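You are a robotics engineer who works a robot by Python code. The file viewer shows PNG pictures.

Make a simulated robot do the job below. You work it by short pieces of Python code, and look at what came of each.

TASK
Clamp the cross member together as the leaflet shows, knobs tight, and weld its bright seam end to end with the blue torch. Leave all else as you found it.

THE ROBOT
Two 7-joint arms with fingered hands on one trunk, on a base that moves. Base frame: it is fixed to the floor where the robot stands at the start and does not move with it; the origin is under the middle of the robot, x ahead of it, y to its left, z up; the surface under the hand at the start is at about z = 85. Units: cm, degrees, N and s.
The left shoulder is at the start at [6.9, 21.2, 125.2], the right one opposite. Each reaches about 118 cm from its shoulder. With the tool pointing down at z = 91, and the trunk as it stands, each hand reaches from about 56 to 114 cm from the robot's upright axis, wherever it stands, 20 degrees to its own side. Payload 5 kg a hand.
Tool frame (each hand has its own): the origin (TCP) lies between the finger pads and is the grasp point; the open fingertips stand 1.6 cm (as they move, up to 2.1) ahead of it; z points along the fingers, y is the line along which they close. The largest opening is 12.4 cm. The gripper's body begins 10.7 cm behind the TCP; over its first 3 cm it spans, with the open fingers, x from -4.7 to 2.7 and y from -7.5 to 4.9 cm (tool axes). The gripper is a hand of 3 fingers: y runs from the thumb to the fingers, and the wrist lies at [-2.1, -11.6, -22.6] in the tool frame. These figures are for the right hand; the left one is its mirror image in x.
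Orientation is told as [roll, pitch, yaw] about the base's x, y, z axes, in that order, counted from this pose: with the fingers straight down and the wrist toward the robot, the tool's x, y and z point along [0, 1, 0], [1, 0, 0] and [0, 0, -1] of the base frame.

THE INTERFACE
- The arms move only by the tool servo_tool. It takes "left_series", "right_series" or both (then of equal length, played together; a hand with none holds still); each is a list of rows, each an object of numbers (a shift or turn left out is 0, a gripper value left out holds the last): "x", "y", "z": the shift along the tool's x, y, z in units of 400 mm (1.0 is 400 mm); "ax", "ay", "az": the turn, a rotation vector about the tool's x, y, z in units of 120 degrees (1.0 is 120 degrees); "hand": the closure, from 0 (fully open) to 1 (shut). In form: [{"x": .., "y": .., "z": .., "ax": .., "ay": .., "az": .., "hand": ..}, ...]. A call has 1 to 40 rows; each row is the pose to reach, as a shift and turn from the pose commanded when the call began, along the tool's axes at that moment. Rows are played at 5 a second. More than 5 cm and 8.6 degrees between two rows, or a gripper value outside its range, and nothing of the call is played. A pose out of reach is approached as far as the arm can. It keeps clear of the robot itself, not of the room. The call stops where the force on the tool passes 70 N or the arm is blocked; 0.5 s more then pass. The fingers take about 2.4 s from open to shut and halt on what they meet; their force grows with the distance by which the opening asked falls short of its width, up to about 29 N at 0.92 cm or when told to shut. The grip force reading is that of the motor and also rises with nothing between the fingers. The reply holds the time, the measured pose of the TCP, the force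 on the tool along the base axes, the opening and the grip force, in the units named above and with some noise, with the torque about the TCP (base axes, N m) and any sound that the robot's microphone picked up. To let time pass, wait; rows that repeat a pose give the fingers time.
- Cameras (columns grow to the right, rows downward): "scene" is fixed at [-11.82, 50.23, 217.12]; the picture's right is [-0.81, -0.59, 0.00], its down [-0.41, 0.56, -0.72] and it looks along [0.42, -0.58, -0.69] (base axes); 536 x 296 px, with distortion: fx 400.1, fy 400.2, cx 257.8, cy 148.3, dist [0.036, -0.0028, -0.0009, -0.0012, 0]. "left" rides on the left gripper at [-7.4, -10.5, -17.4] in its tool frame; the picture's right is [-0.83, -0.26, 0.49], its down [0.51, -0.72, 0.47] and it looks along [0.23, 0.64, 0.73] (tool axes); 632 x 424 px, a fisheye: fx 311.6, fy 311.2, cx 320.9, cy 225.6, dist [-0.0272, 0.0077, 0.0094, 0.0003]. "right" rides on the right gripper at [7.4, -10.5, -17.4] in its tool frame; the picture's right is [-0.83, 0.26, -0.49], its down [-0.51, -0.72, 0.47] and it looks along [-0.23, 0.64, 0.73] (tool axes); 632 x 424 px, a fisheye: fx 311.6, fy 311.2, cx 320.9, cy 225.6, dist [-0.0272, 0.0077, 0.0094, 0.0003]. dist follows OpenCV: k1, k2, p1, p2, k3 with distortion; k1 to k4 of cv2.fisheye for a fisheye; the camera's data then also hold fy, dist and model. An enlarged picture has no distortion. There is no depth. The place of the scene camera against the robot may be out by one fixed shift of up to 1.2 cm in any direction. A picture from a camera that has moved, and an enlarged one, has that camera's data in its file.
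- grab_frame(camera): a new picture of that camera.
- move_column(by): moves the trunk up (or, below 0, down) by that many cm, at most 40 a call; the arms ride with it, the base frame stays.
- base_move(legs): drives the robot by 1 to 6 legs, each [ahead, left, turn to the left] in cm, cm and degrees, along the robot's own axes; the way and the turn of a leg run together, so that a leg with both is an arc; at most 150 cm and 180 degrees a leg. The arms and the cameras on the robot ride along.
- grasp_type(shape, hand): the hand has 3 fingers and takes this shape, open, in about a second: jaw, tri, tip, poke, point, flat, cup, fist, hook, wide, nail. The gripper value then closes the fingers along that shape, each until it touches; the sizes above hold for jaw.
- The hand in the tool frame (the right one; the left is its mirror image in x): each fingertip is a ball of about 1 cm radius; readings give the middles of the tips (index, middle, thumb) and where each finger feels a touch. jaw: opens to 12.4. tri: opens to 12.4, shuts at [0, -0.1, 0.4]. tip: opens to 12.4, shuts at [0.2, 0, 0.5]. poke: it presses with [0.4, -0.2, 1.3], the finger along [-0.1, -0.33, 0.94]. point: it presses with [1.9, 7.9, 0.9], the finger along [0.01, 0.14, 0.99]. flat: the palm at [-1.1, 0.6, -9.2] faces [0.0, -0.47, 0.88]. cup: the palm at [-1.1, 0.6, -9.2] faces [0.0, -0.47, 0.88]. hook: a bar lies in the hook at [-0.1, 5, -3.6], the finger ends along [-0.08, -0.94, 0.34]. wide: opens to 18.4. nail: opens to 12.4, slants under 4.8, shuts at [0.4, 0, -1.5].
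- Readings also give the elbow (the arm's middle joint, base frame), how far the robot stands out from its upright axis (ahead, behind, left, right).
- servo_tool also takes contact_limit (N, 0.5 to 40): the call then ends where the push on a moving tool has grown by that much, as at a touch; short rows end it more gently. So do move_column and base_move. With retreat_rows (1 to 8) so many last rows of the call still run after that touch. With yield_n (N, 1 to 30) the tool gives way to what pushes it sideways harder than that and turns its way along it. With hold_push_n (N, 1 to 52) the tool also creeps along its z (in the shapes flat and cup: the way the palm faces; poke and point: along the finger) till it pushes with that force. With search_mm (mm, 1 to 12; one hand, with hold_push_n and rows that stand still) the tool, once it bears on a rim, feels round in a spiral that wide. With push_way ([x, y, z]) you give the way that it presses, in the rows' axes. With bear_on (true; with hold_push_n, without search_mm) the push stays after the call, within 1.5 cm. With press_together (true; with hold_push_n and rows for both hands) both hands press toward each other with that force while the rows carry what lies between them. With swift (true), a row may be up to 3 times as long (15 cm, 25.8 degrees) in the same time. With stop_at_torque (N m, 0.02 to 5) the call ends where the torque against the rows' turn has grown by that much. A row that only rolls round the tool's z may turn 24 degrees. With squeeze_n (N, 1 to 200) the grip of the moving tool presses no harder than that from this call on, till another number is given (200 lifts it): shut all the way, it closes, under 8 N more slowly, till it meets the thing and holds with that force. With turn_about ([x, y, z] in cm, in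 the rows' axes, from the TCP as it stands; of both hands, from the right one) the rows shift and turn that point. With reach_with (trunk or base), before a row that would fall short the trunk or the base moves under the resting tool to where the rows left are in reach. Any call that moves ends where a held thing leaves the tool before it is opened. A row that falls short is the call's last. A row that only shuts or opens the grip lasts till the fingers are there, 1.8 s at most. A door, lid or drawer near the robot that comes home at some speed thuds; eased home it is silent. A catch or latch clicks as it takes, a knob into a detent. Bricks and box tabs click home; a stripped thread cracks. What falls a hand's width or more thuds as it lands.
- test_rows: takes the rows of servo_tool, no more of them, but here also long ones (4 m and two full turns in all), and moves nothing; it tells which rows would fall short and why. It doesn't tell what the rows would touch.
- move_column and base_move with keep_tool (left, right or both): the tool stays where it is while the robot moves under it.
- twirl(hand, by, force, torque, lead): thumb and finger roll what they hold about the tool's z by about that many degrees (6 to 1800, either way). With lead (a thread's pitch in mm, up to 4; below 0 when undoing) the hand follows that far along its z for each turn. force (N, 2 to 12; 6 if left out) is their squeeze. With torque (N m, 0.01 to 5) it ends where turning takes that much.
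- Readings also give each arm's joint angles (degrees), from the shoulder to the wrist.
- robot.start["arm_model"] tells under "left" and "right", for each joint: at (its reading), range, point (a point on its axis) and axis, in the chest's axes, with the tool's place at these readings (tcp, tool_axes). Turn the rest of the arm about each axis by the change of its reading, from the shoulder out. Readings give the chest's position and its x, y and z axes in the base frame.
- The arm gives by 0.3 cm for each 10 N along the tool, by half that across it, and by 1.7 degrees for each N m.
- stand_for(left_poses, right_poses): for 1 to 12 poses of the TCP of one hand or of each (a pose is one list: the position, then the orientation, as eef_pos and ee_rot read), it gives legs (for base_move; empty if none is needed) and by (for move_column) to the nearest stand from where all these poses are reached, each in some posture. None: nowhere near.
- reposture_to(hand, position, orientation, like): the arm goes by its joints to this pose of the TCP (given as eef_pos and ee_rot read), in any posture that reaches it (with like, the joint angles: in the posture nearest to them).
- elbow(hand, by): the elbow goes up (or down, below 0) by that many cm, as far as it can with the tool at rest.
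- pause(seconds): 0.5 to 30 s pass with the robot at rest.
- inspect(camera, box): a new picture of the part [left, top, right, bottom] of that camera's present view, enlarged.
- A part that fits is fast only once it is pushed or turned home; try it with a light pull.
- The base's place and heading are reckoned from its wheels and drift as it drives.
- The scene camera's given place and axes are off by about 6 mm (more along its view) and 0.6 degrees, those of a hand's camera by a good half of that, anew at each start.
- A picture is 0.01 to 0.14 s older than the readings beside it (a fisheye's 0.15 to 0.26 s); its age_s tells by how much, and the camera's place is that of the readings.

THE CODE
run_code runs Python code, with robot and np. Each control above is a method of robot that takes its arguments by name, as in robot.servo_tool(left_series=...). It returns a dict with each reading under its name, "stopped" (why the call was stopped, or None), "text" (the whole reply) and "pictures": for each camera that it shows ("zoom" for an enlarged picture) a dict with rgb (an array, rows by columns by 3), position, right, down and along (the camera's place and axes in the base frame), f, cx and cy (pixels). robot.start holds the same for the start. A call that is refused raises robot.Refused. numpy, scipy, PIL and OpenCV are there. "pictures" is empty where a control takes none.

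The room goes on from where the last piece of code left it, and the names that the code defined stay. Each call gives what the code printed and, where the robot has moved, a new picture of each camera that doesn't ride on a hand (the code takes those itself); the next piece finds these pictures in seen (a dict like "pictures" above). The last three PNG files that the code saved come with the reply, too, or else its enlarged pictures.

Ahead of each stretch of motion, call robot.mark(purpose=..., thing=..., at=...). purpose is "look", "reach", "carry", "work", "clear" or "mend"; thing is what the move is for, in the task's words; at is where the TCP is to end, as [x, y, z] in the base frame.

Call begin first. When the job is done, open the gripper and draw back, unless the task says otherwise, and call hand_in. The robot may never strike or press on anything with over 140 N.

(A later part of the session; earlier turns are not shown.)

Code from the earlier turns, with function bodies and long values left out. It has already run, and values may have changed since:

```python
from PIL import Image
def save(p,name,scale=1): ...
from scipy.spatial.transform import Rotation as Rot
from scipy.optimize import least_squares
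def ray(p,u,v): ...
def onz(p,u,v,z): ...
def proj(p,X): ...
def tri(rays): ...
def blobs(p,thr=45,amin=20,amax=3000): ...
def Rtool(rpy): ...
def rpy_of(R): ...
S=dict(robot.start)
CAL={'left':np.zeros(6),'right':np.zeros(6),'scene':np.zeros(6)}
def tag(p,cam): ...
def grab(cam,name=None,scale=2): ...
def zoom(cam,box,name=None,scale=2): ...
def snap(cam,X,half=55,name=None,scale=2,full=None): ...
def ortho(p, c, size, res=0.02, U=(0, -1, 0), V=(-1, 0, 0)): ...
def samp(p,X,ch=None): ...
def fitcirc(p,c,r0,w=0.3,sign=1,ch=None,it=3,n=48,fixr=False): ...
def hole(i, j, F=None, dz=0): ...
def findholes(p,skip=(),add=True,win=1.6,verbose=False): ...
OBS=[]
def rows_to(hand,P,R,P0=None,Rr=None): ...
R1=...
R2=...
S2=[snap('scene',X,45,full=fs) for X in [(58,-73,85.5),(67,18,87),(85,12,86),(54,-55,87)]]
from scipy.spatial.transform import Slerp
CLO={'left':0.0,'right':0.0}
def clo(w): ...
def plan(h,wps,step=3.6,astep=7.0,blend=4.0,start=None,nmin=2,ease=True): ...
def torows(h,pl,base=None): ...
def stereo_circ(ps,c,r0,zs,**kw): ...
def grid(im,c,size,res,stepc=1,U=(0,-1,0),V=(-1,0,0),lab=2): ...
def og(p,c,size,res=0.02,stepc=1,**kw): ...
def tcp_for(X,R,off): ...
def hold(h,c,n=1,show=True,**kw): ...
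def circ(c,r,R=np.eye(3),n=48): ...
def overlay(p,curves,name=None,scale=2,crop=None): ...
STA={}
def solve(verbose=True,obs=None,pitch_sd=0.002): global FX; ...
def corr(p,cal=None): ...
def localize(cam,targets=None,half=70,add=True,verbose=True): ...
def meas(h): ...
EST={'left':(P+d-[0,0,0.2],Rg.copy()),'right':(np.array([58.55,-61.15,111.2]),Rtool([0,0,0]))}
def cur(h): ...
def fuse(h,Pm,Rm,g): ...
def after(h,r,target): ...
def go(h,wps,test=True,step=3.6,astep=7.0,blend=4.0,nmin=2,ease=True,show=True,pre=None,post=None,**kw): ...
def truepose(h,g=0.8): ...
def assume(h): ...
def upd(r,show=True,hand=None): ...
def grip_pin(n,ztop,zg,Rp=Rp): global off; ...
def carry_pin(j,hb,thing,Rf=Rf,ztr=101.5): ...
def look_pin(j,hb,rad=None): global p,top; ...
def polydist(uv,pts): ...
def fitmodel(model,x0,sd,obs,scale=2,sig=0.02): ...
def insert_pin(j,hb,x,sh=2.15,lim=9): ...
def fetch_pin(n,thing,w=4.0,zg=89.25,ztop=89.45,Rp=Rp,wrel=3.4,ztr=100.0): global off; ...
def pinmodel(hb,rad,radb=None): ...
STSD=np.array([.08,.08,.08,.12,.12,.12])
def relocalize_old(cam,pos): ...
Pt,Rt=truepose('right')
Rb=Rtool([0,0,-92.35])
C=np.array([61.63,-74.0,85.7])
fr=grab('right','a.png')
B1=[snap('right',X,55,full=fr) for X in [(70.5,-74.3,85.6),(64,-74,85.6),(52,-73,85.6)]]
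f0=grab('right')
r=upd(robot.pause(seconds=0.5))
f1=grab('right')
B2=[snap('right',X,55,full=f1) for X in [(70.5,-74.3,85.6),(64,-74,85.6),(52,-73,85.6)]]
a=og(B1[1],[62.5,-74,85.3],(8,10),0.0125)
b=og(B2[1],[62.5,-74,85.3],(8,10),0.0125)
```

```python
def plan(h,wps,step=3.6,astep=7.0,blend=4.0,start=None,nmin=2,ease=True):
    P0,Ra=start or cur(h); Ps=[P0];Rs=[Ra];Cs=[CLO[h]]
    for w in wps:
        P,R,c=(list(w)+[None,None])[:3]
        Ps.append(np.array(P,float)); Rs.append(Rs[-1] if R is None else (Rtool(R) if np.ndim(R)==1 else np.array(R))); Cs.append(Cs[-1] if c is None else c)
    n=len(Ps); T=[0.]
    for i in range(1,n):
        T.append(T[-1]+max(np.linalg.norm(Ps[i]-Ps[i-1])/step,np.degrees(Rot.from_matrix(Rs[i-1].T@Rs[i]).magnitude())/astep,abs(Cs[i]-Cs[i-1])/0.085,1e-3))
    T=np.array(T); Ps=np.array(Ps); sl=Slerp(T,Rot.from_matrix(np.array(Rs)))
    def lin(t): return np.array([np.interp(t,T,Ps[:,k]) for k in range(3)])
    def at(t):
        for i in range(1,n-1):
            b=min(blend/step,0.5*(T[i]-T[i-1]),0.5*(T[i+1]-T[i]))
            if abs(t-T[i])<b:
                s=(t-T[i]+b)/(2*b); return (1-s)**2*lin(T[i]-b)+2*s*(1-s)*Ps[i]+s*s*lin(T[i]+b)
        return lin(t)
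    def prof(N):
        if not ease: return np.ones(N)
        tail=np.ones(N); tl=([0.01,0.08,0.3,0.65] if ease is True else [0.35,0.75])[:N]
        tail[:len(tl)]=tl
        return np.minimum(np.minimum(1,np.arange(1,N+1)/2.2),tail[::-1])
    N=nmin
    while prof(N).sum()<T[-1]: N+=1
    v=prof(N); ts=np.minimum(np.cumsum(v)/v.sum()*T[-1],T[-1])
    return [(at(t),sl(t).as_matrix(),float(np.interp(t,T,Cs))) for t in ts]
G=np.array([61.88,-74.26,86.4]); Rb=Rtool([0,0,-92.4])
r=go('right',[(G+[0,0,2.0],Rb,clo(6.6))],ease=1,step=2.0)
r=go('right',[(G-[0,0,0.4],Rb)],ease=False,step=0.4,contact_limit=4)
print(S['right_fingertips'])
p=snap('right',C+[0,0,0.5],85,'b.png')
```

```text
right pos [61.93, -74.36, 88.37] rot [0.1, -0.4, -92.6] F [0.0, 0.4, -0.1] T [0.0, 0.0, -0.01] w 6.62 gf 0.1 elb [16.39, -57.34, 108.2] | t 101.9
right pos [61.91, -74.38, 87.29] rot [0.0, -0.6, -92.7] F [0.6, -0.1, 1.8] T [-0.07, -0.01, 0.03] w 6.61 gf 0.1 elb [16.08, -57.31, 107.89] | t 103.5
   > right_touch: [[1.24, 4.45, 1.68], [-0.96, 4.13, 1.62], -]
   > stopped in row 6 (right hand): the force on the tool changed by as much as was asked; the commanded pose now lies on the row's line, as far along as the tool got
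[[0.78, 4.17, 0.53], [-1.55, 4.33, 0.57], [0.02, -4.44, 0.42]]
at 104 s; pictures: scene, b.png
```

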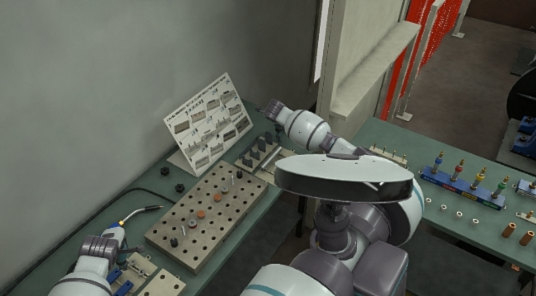

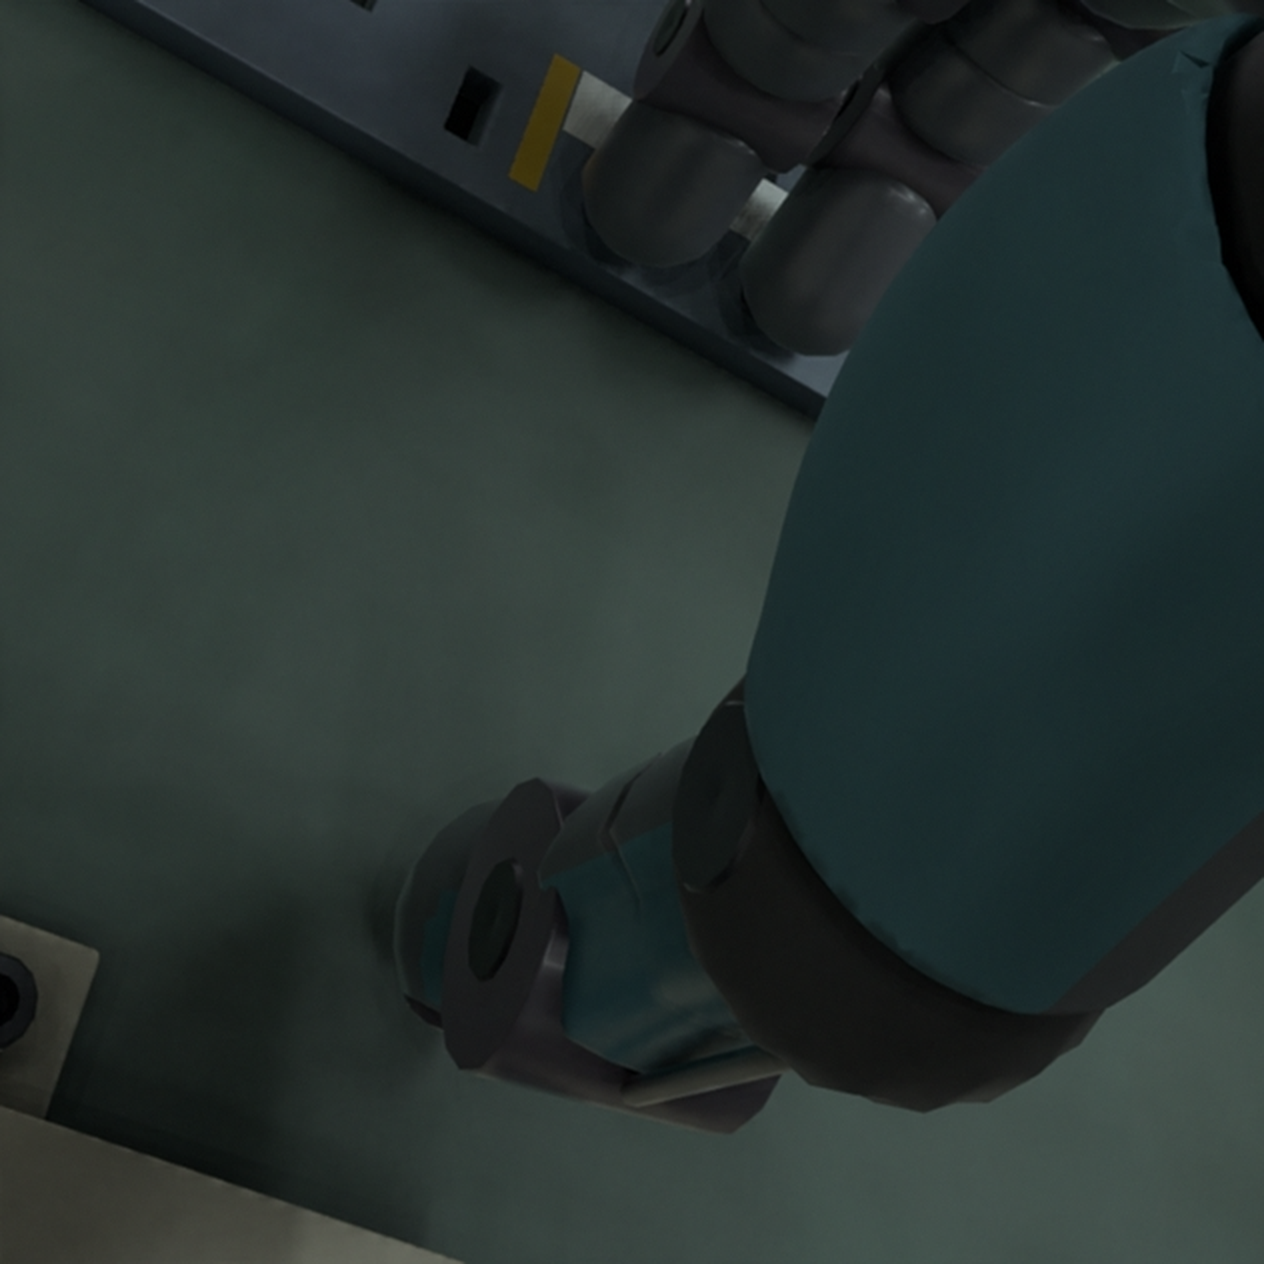

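```python
fr=grab('right','a.png'); print(fr['raw'],STA.get(('right',tuple(fr['raw'][0]))))
ps=snap('scene',(60,-76,85.5),45,'b.png',2.5)
q=snap('right',(64,-78,85.5),120)
Image.fromarray(og(q,[63,-76,85.4],(24,26),0.025)).save('c.png')
```

```text
[array([ 69.73, -64.1 , 104.45]), array([-0.84, -0.22,  0.49]), array([-0.47,  0.74, -0.48]), array([-0.26, -0.64, -0.73])] None
at 104 s; pictures: a.png, b.png, c.png
```

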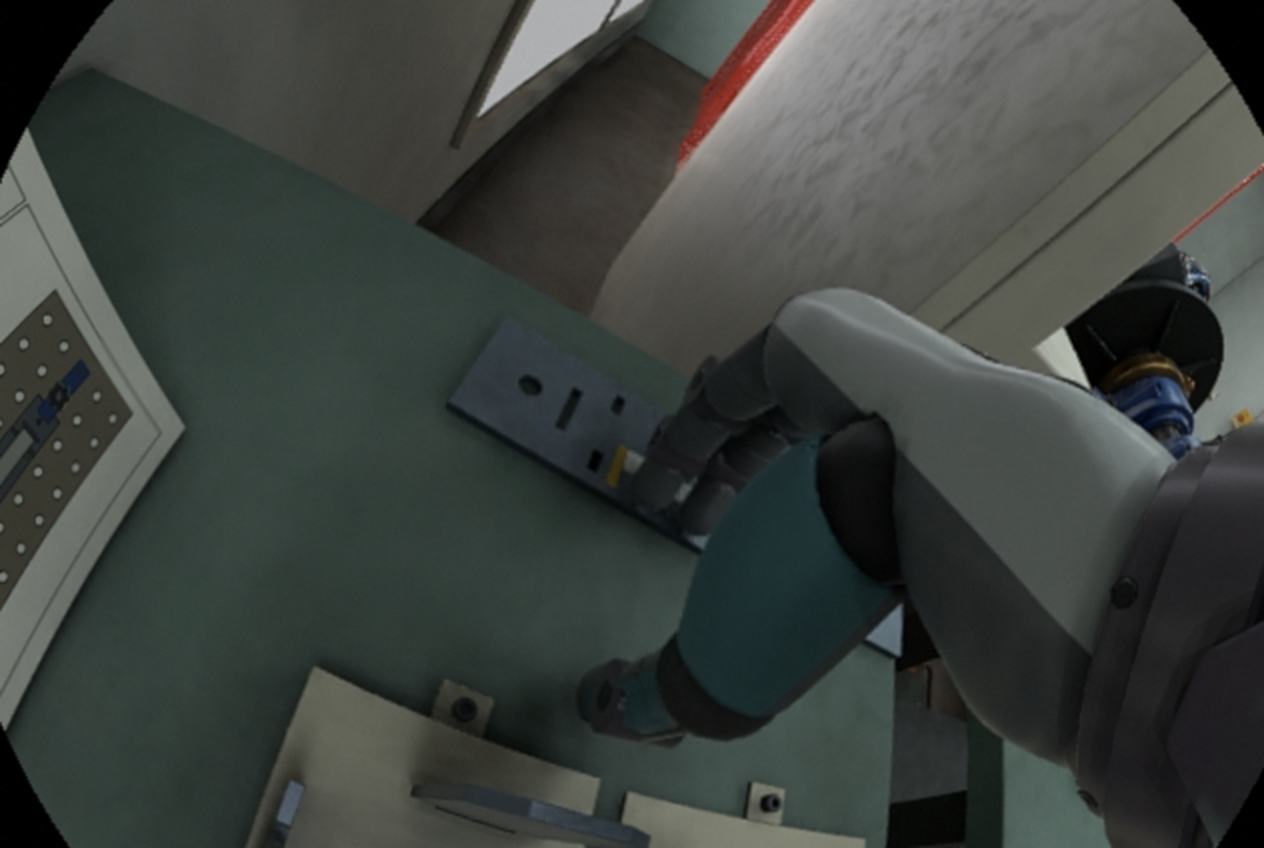

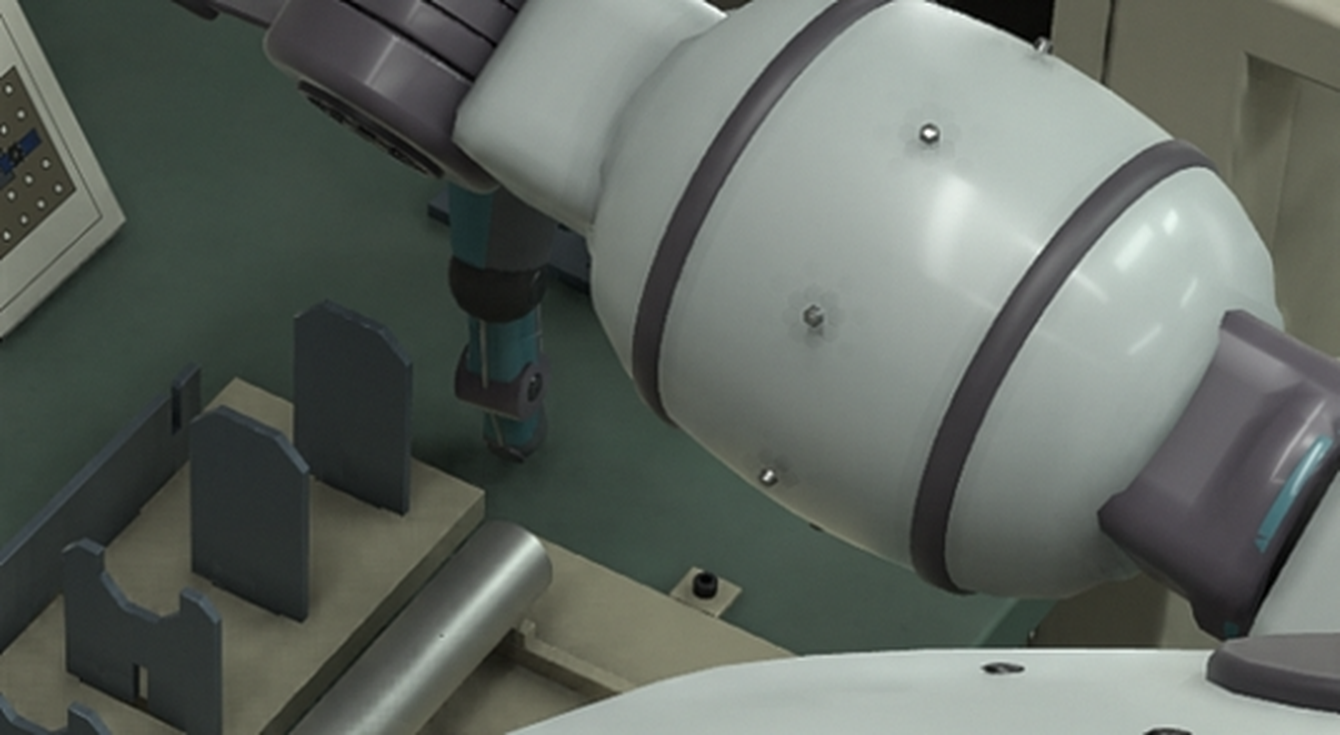

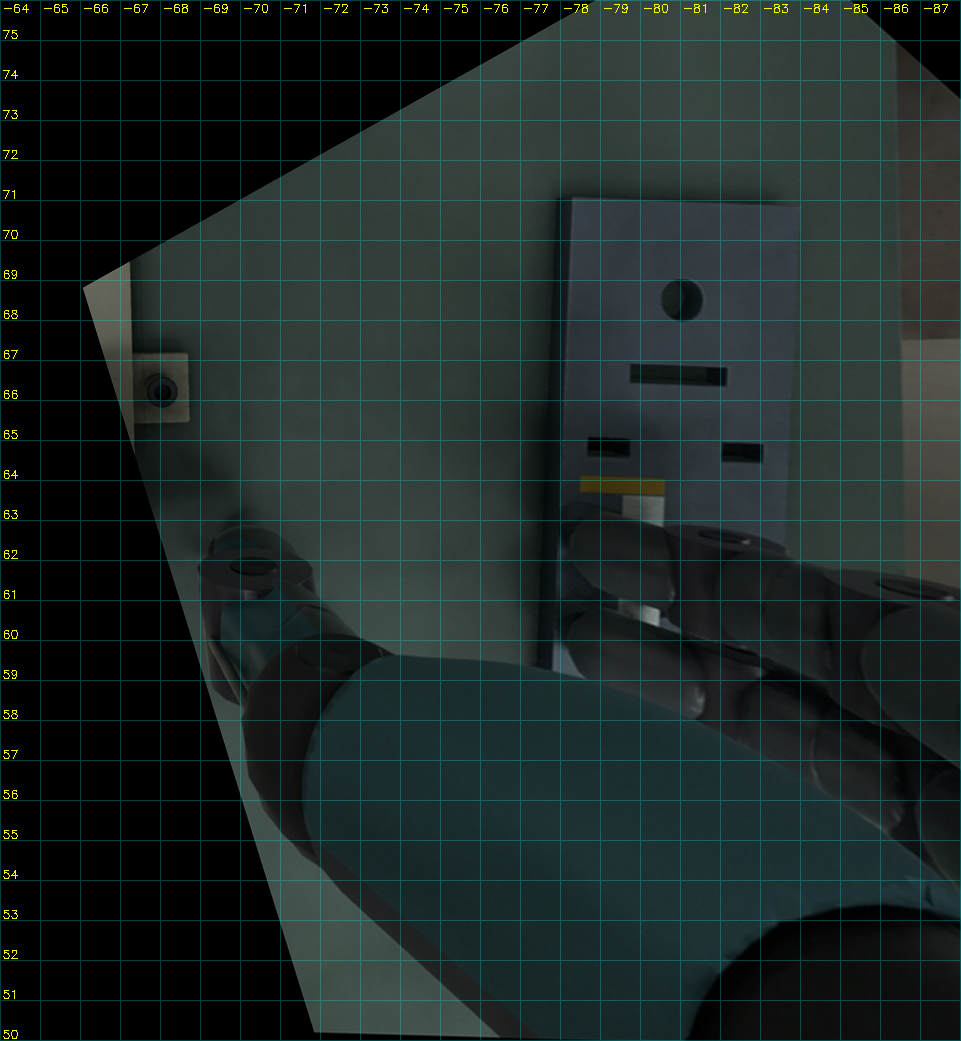

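```python
localize('left')
static=[(47.9,-53.75,118.59),(73.75,-10.25,118.67),(47.92,-53.66,128.55),(47.93,-53.65,128.53),tuple(grab('left')['raw'][0])]
def isstatic(pos): return any(np.allclose(pos,s,atol=0.006) for s in static)
OBS=[o for o in OBS if o[0]['cam']=='scene' or isstatic(o[0]['raw'][0])]
PRI={'left':(np.array([-0.03,0.2,0.02,0,0,0]),np.array([.08,.08,.08,.3,.3,.3])),'right':(np.array([0.26,-0.23,-0.33,0,0,0]),np.array([.1,.1,.08,.3,.3,.3]))}
STSD=np.array([.06,.06,.06,.1,.1,.1]); STA.clear(); solve()
for cam,pos in {(o[0]['cam'],tuple(o[0]['raw'][0])) for o in OBS if o[0]['cam']!='scene'}: relocalize_old(cam,pos)
fr=grab('right'); q=snap('right',(66,-81,85.5),55,full=fr)
hb=fitcirc(q,[68.5,-80.9,85.58],0.53,0.3); print(hb)
Image.fromarray(og(q,[66,-81,85.58],(10,12),0.0125)).save('c.png')
```

```text
localized left 41 holes; dev [ 0.1   0.04 -0.03  0.02  0.04  0.  ] err 0.004
FX [60.911, -17.678, 89.904, 1.433, 5.0] [0.07 0.07 0.07 0.08 0.  ]
{'left': array([-0.01,  0.18,  0.05, -0.22, -0.1 , -0.35]), 'right': array([ 0.24, -0.24, -0.35, -0.35, -0.11,  0.04]), 'scene': array([ 0.02, -0.81,  0.09,  0.58, -0.02, -0.14])}
[0.06 0.06 0.06 0.07 0.07 0.1 ] [0.07 0.09 0.06 0.08 0.09 0.1 ]
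right [ 47.9  -53.75 118.59] [ 0.03  0.03  0.02 -0.01  0.01  0.03]
left [ 73.75 -10.25 118.67] [-0.01 -0.01  0.06 -0.04 -0.04 -0.04]
right [ 47.92 -53.66 128.55] [-0.01  0.    0.02 -0.01 -0.04 -0.01]
right [ 47.93 -53.65 128.53] [-0.03 -0.04 -0.05 -0.03  0.02 -0.01]
left [ 49.82  20.22 120.38] [ 0.03 -0.   -0.05  0.02  0.03  0.01]
(array([ 68.51, -81.07,  85.58]), np.float64(0.5366626527500081), np.float64(0.0036877726668517186))
at 104 s; pictures: c.png
```

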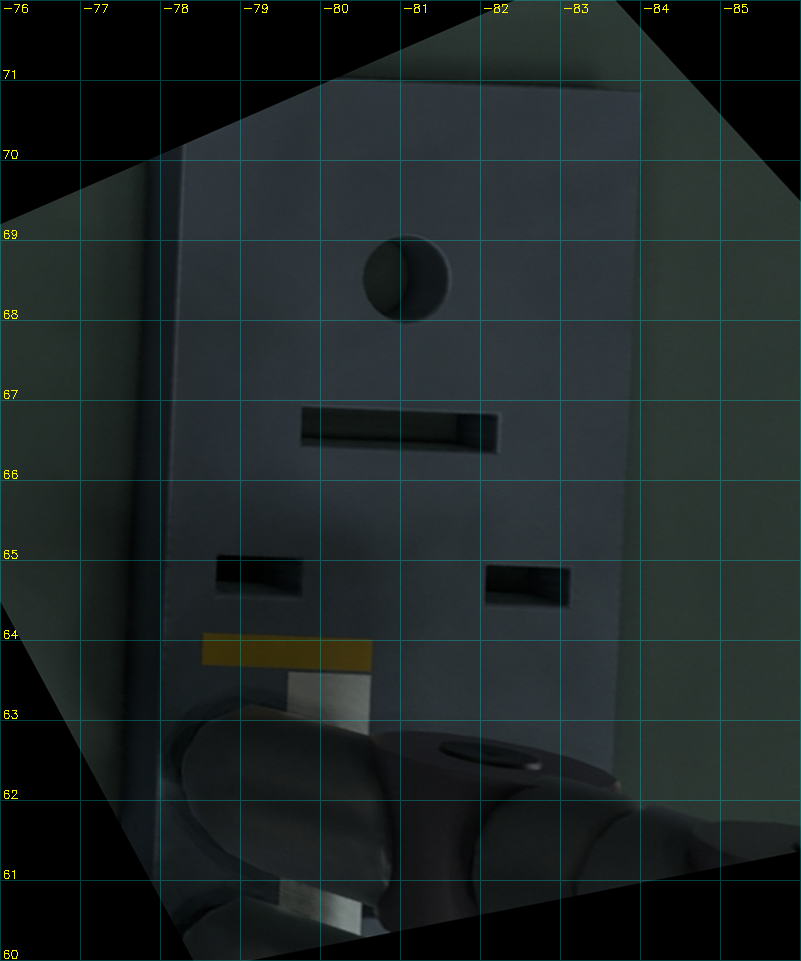

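```python
P,R=cur('right'); G=np.array([58.72,-80.67,86.6]); Rb=Rtool([0,0,-92.3])
robot.mark(purpose='mend',thing='base plate',at=G.tolist())
r=go('right',[(P+[0,0,1.5],Rb),(G+[0,0,2.2],Rb),(G+[0,0,1.3],Rb)],step=2.0,blend=1)
assume('right'); q=snap('right',(66,-81,85.5),55); hb=fitcirc(q,[68.5,-81.07,85.6],0.53,0.3); print(hb)
if hb is not None and hb[2]<0.03 and np.linalg.norm(hb[0][:2]-[68.5,-81.07])<0.3:
    r=go('right',[(G-[0,0,0.4],Rb)],ease=False,step=0.4,contact_limit=4)
    print(S['right_fingertips'])
p=snap('right',G-[0,0,1],85,'b.png')
```

```text
right pos [58.76, -80.65, 87.72] rot [-0.1, 0.6, -92.1] F [-0.3, -0.9, -0.9] T [-0.03, -0.01, 0.01] w 6.64 gf 0.1 elb [13.8, -59.39, 109.3] | t 105.6
(array([ 68.34, -81.19,  85.6 ]), np.float64(0.5447392010954165), np.float64(0.002870216677006876))
right pos [58.68, -80.71, 86.69] rot [-0.1, 0.4, -92.1] F [0.8, 0.0, -0.2] T [0.01, 0.0, 0.0] w 6.64 gf 0.1 elb [13.91, -58.89, 109.09] | t 107.3
   > right_touch: [[1.25, 4.57, 1.62], -, -]
   > stopped in row 5 (right hand): the force on the tool changed by as much as was asked; the commanded pose now lies on the row's line, as far along as the tool got
[[0.81, 4.25, 0.54], [-1.49, 4.37, 0.45], [0.02, -4.44, 0.42]]
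at 107 s; pictures: scene, b.png
```

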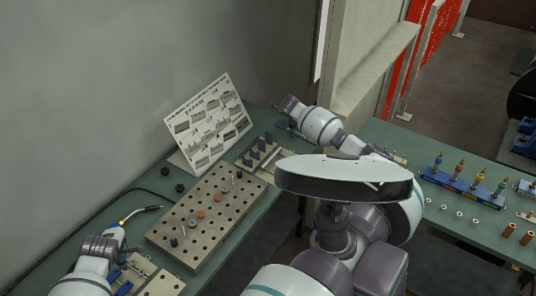

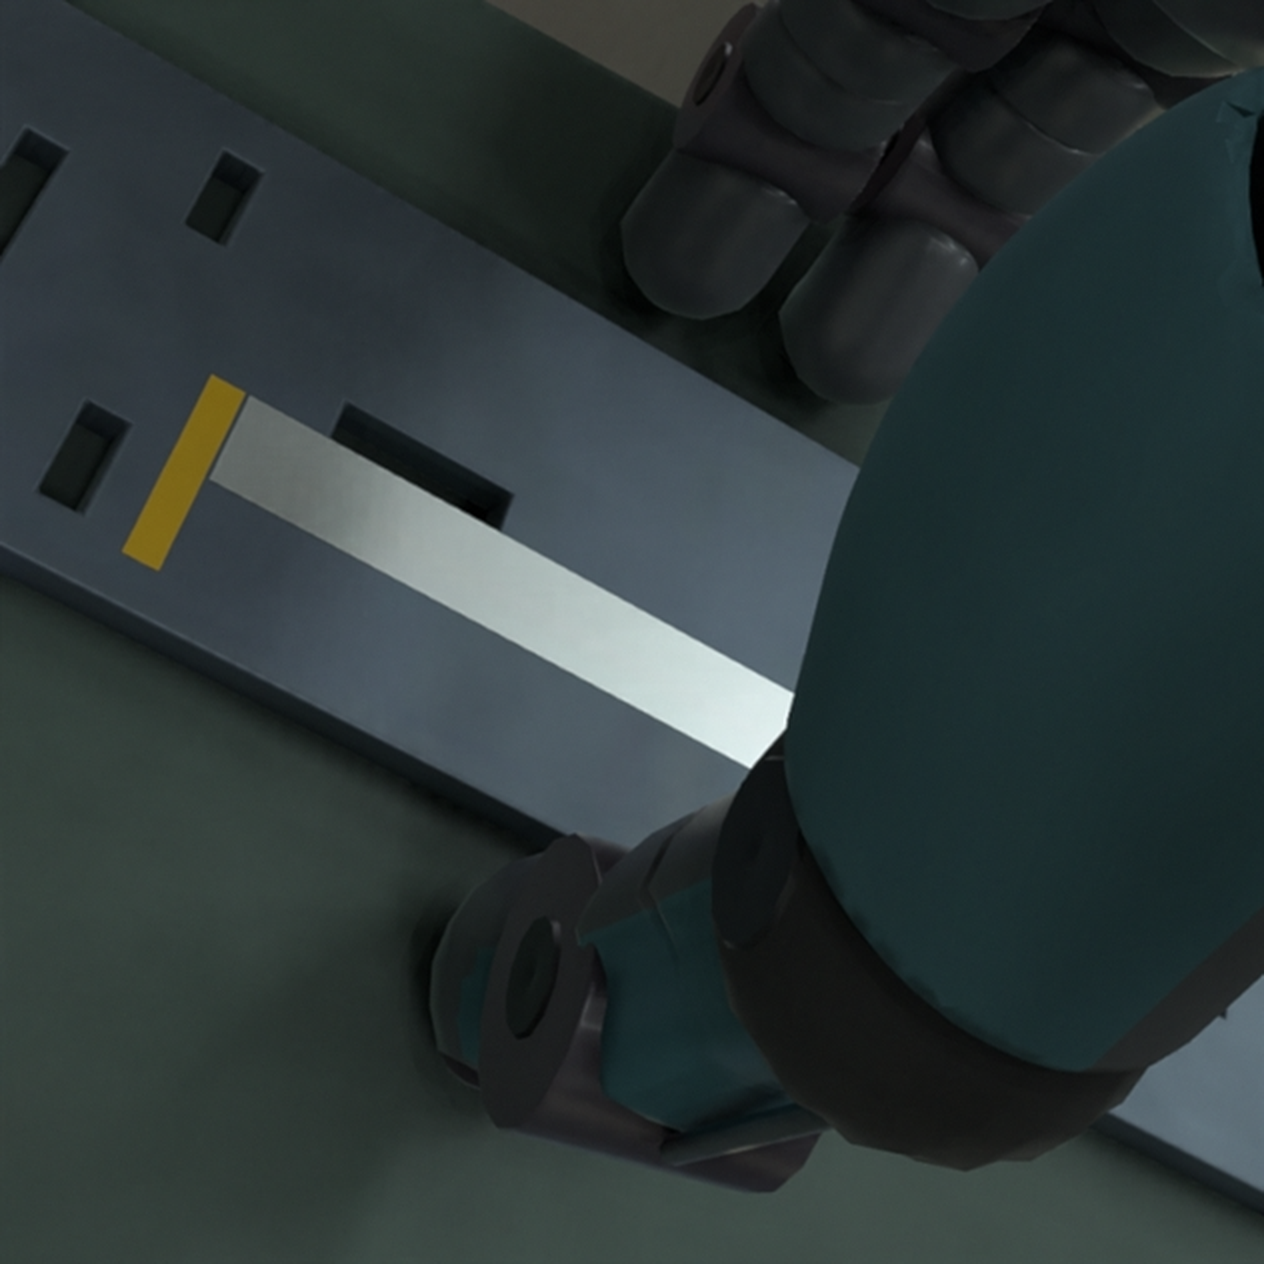

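```python
robot.mark(purpose='reach',thing='base plate',at=[58.7,-80.7,86.5])
c=CLO['right']
r=upd(robot.servo_tool(right_series=[{'hand':c}]*3+[{'hand':1.0}]*4,hold_push_n=6,squeeze_n=200),hand='right'); CLO['right']=1.0
EST['right']=meas('right'); print(S['right_fingertips'])
p=snap('right',G-[0,0,1],85,'b.png')
```

```text
right pos [58.73, -80.76, 86.65] rot [0.1, 0.2, -92.2] F [-0.49, -0.51, 5.35] T [-0.12, 0.04, 0.02] w 5.13 gf 4.4 elb [13.94, -58.86, 108.97] | t 109.4
   > right_touch: [[1.1, 3.1, 1.26], [-1.42, 3.05, 1.22], [-0.05, -2.93, 0.95]]
[[0.94, 3.46, 0.49], [-1.55, 3.47, 0.49], [0.07, -3.51, 0.29]]
at 109 s; pictures: scene, b.png
```

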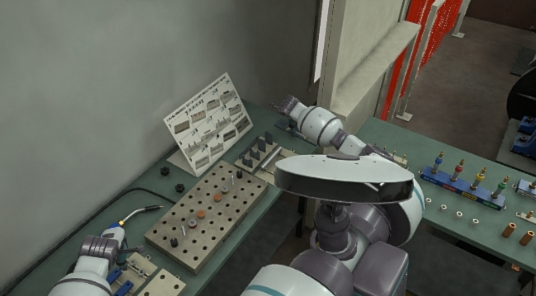

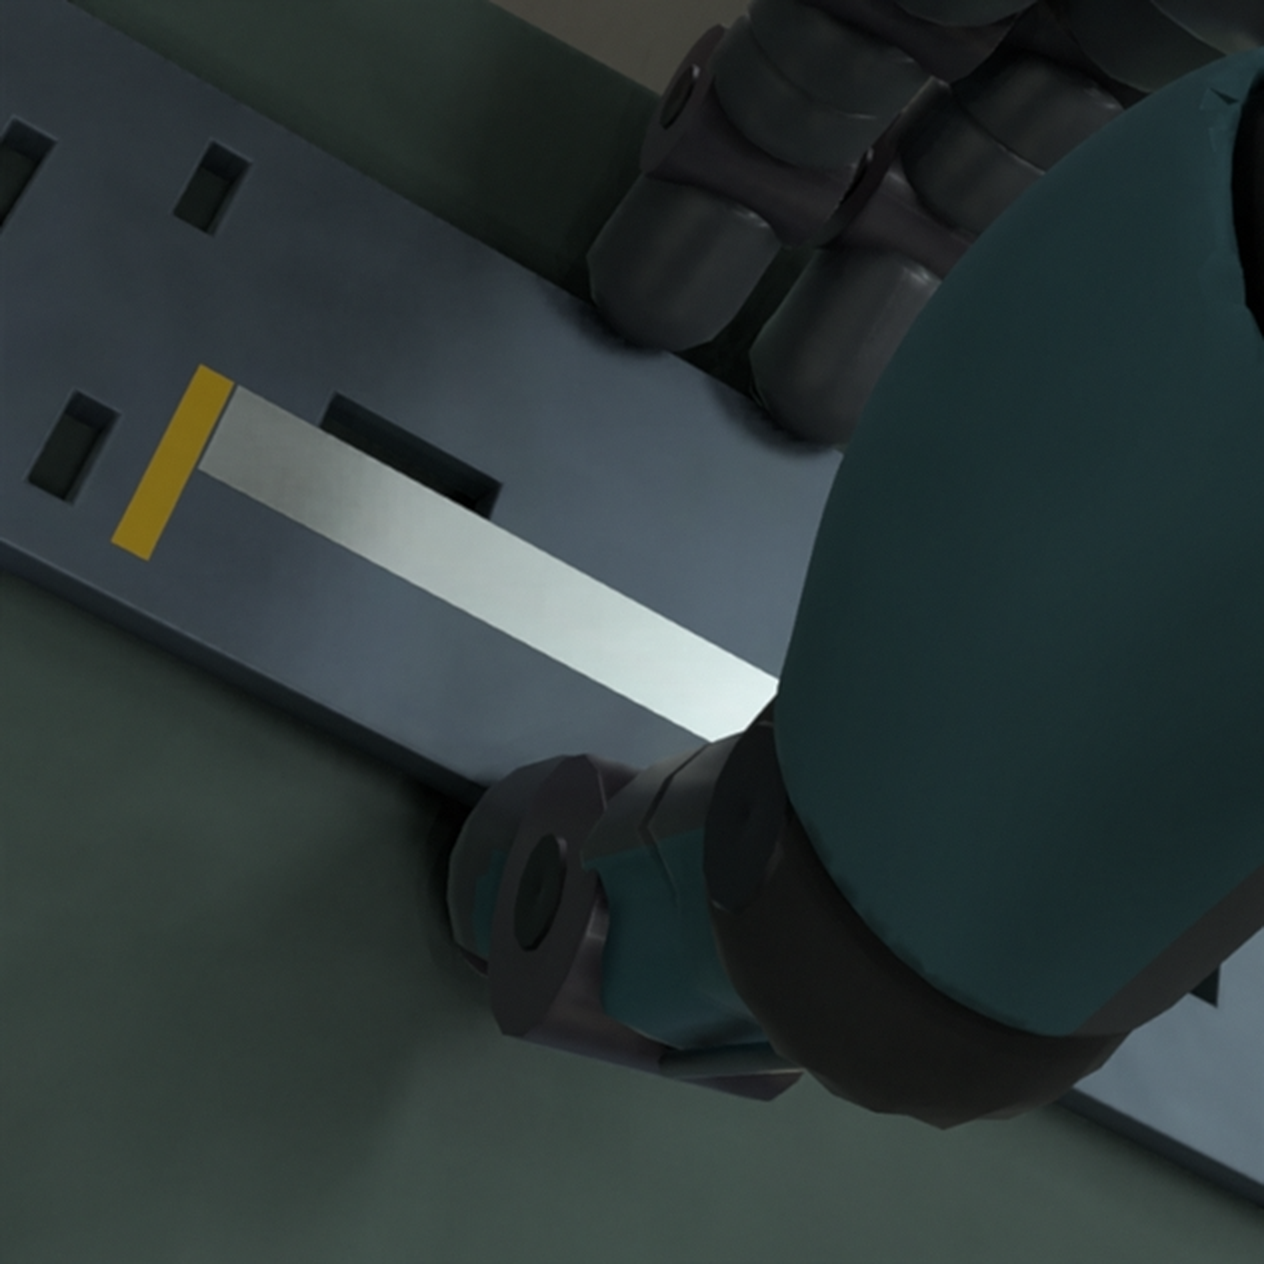

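```python
r=hold('right',1.0,n=3)
P,R=cur('right')
robot.mark(purpose='carry',thing='base plate',at=[60.9,-17.7,93.6])
r=go('right',[(P+[0,0,1.0],R)],step=0.35,ease=False,post=[1.0,1.0])
print(S['right_fingertips'])
p=snap('right',G-[0,0,1],85,'b.png')
```

```text
right pos [58.73, -80.68, 86.64] rot [0.1, 0.1, -92.1] F [0.5, -2.27, 6.16] T [-0.13, 0.01, -0.01] w 5.05 gf 4.9 elb [13.94, -58.86, 108.97] | t 110.2
   > right_touch: [[1.12, 3.18, 1.2], [-1.44, 2.96, 1.06], [-0.06, -2.96, 1.09]]
right pos [58.81, -80.76, 87.25] rot [0.0, 0.5, -92.2] F [-0.39, -1.8, -0.7] T [-0.04, -0.04, -0.02] w 3.67 gf 7.3 elb [13.8, -59.08, 109.29] | t 111.4
   > right_touch: [[1.46, 2.88, 1.66], -, -]
   > stopped in row 5 (right hand): the held thing left the tool; the commanded pose is now the measured one
[[0.96, 2.86, 0.49], [-1.55, 2.76, 0.38], [0.06, -2.66, 0.29]]
at 112 s; pictures: scene, b.png
```

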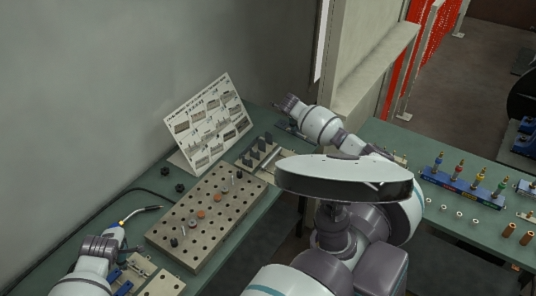

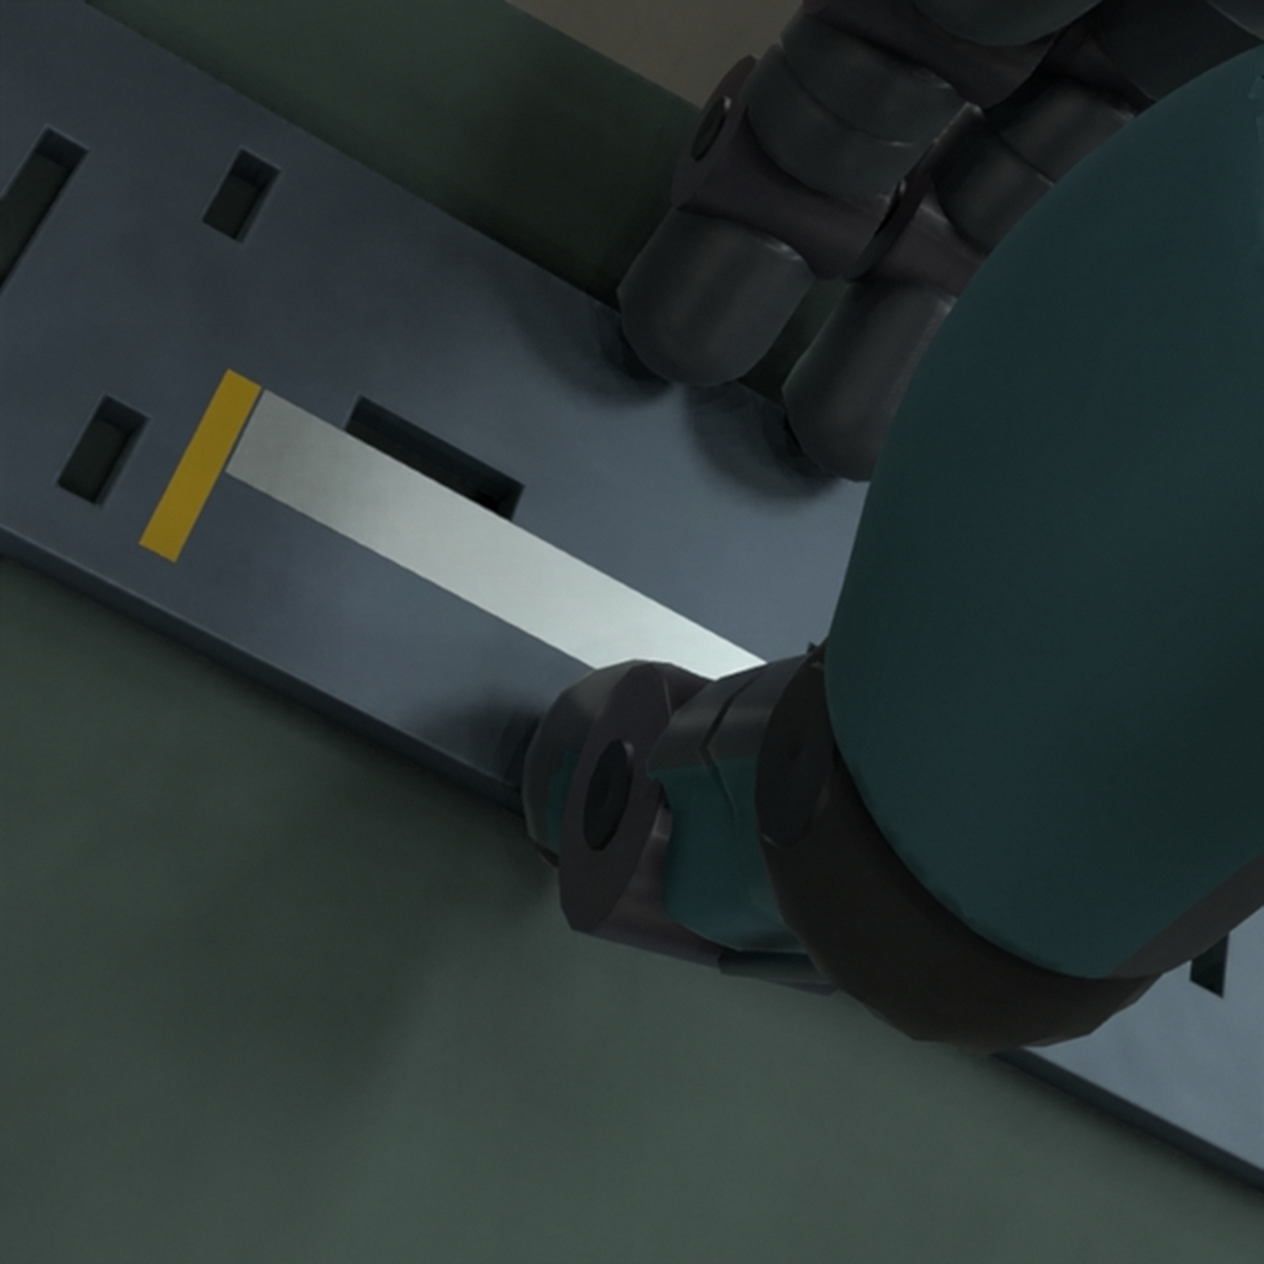

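```python
P,R=cur('right')
robot.mark(purpose='mend',thing='base plate',at=[58.7,-80.7,86])
r=go('right',[([58.4,-80.7,88.3],Rb,clo(6.0))],ease=1)
r=upd(robot.grasp_type(shape='nail',hand='right'),hand='right'); CLO['right']=0.0; print(S['right_fingertips'])
r=hold('right',clo(6.4),n=2); print(S['right_fingertips'])
fr=grab('right','a.png')
p=snap('right',cur('right')[0],85,'b.png',full=fr)
```

```text
right pos [58.28, -80.59, 88.14] rot [-0.1, -0.3, -92.2] F [-0.3, -0.3, -0.4] T [-0.01, 0.03, -0.02] w 5.71 gf 0.0 elb [13.13, -59.56, 109.49] | t 114.0
right pos [58.27, -80.58, 88.14] rot [-0.1, -0.3, -92.2] F [-0.2, 0.8, 0.3] T [-0.01, -0.02, -0.03] w 11.16 gf 0.1 elb [13.13, -59.56, 109.49] | t 114.9
[[0.02, 6.99, 0.31], [-1.26, -0.43, -5.14], [0.12, -7.11, 0.22]]
right pos [58.27, -80.59, 88.13] rot [-0.1, -0.3, -92.2] F [0.16, -0.11, 0.12] T [0.02, 0.03, 0.0] w 6.3 gf 0.0 elb [13.13, -59.56, 109.49] | t 117.0
[[0.03, 4.14, -0.23], [-1.34, -0.36, -5.69], [-0.03, -4.38, -0.27]]
at 117 s; pictures: scene, a.png, b.png
```

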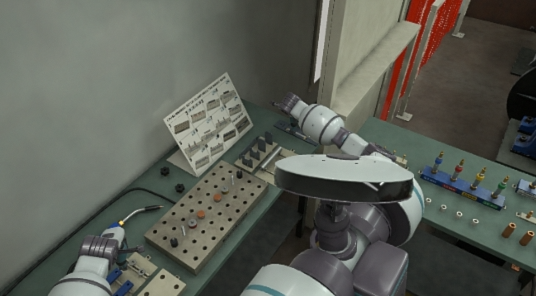

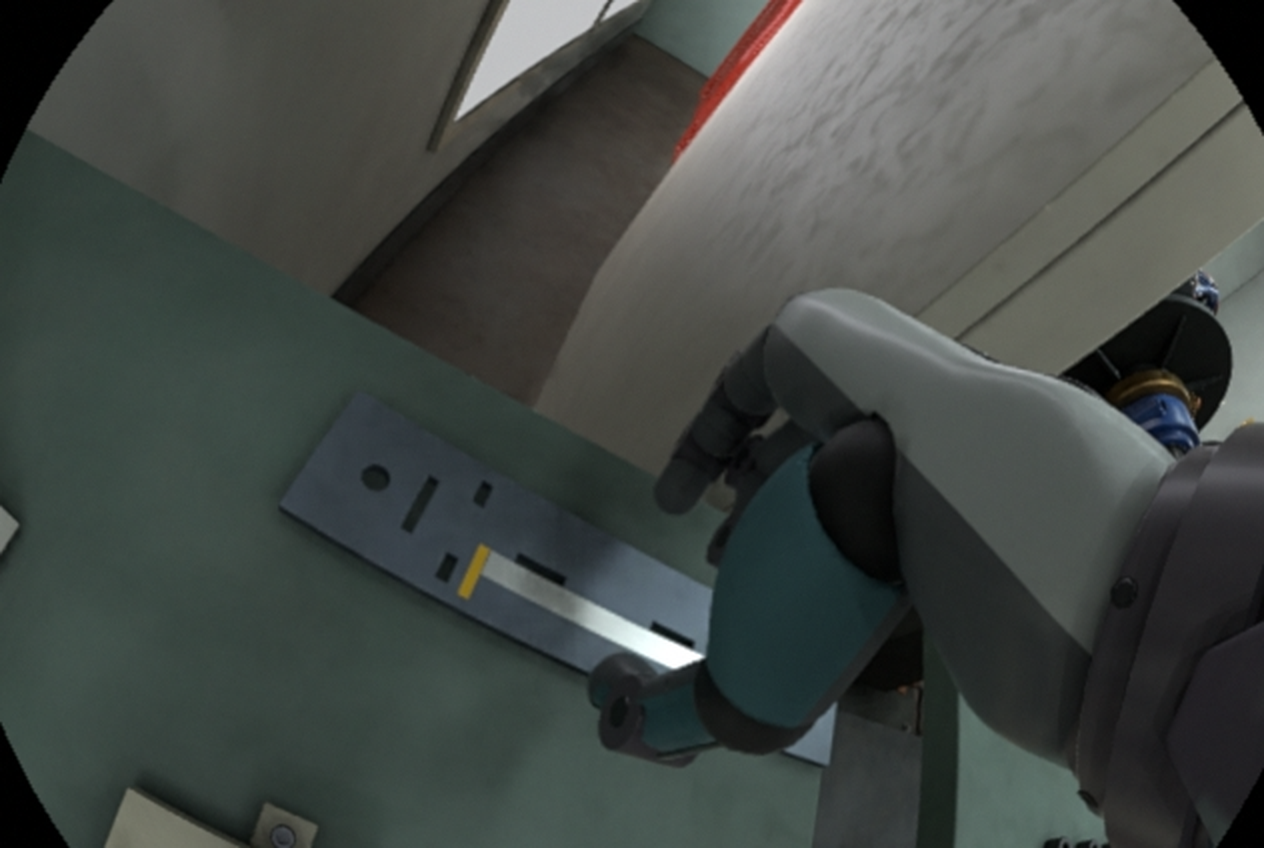

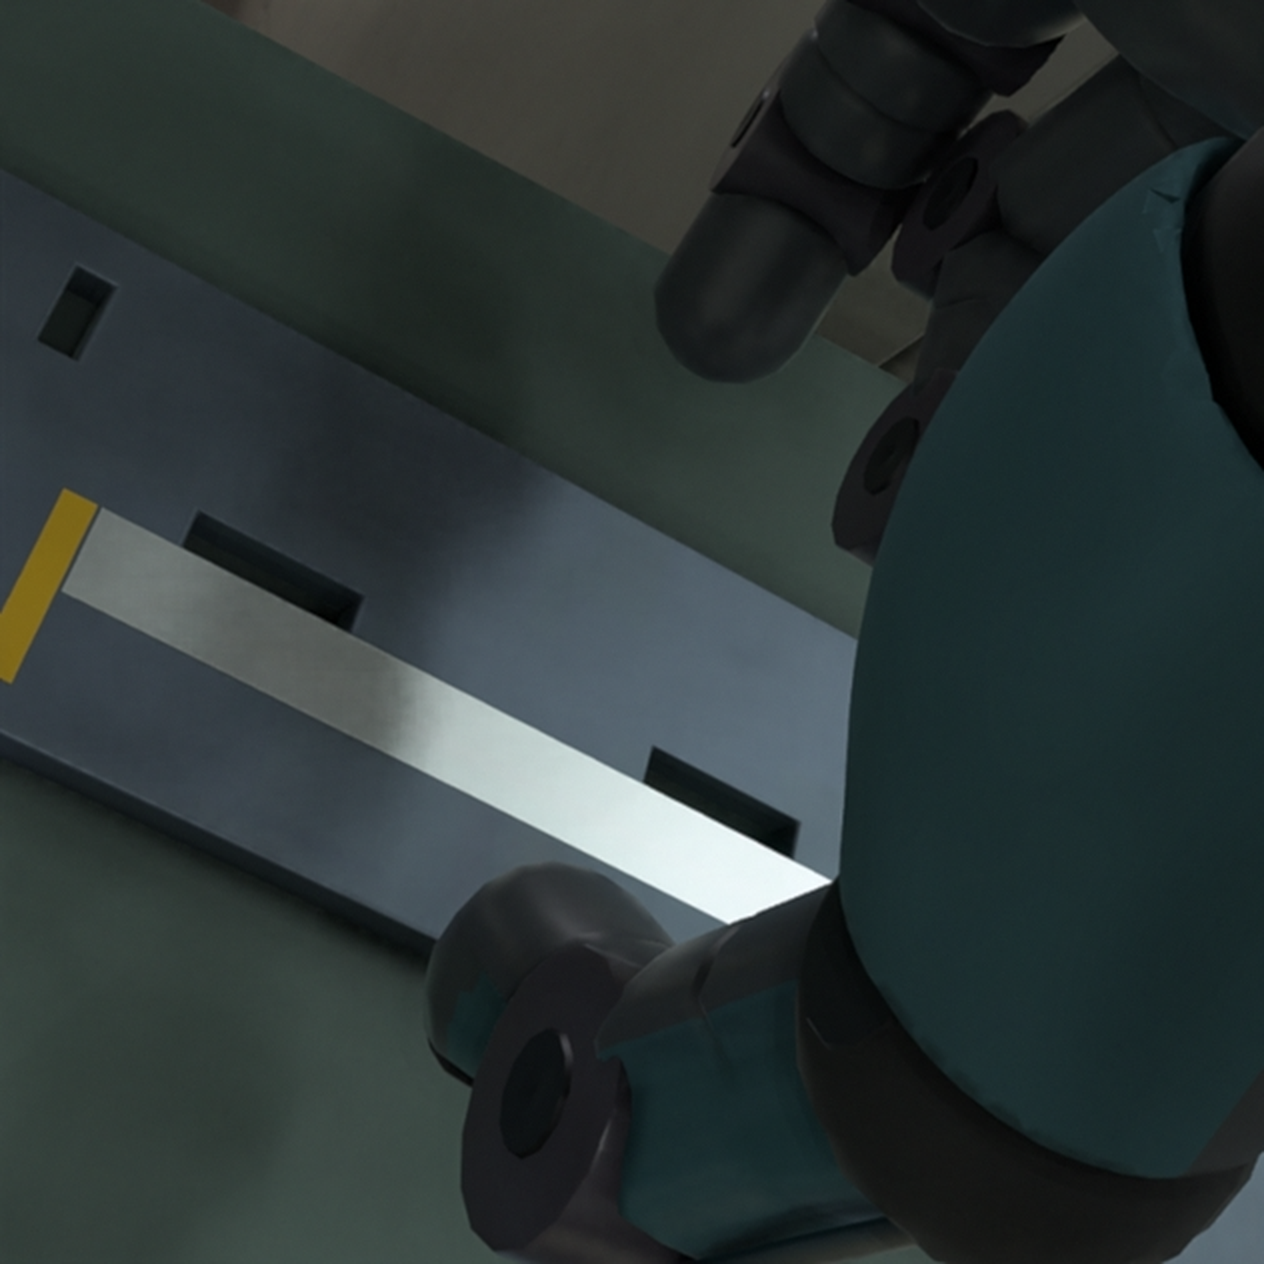

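```python
assume('right'); fr=grab('right')
q=snap('right',(67,-81,85.5),55,full=fr); hb=fitcirc(q,[68.4,-81.1,85.6],0.53,0.3); print(hb)
q2=snap('right',(58.4,-80.7,85.5),75,full=fr)
Image.fromarray(np.hstack([og(q,[67,-81,85.6],(8,12),0.0125),og(q2,[59,-81,85.6],(8,12),0.0125)])).save('c.png'); print(cur('right')[0])
```

```text
(array([ 68.43, -81.08,  85.6 ]), np.float64(0.2886463514716977), np.float64(0.049095461218892036))
[ 58.36 -80.67  88.25]
at 117 s; pictures: c.png
```

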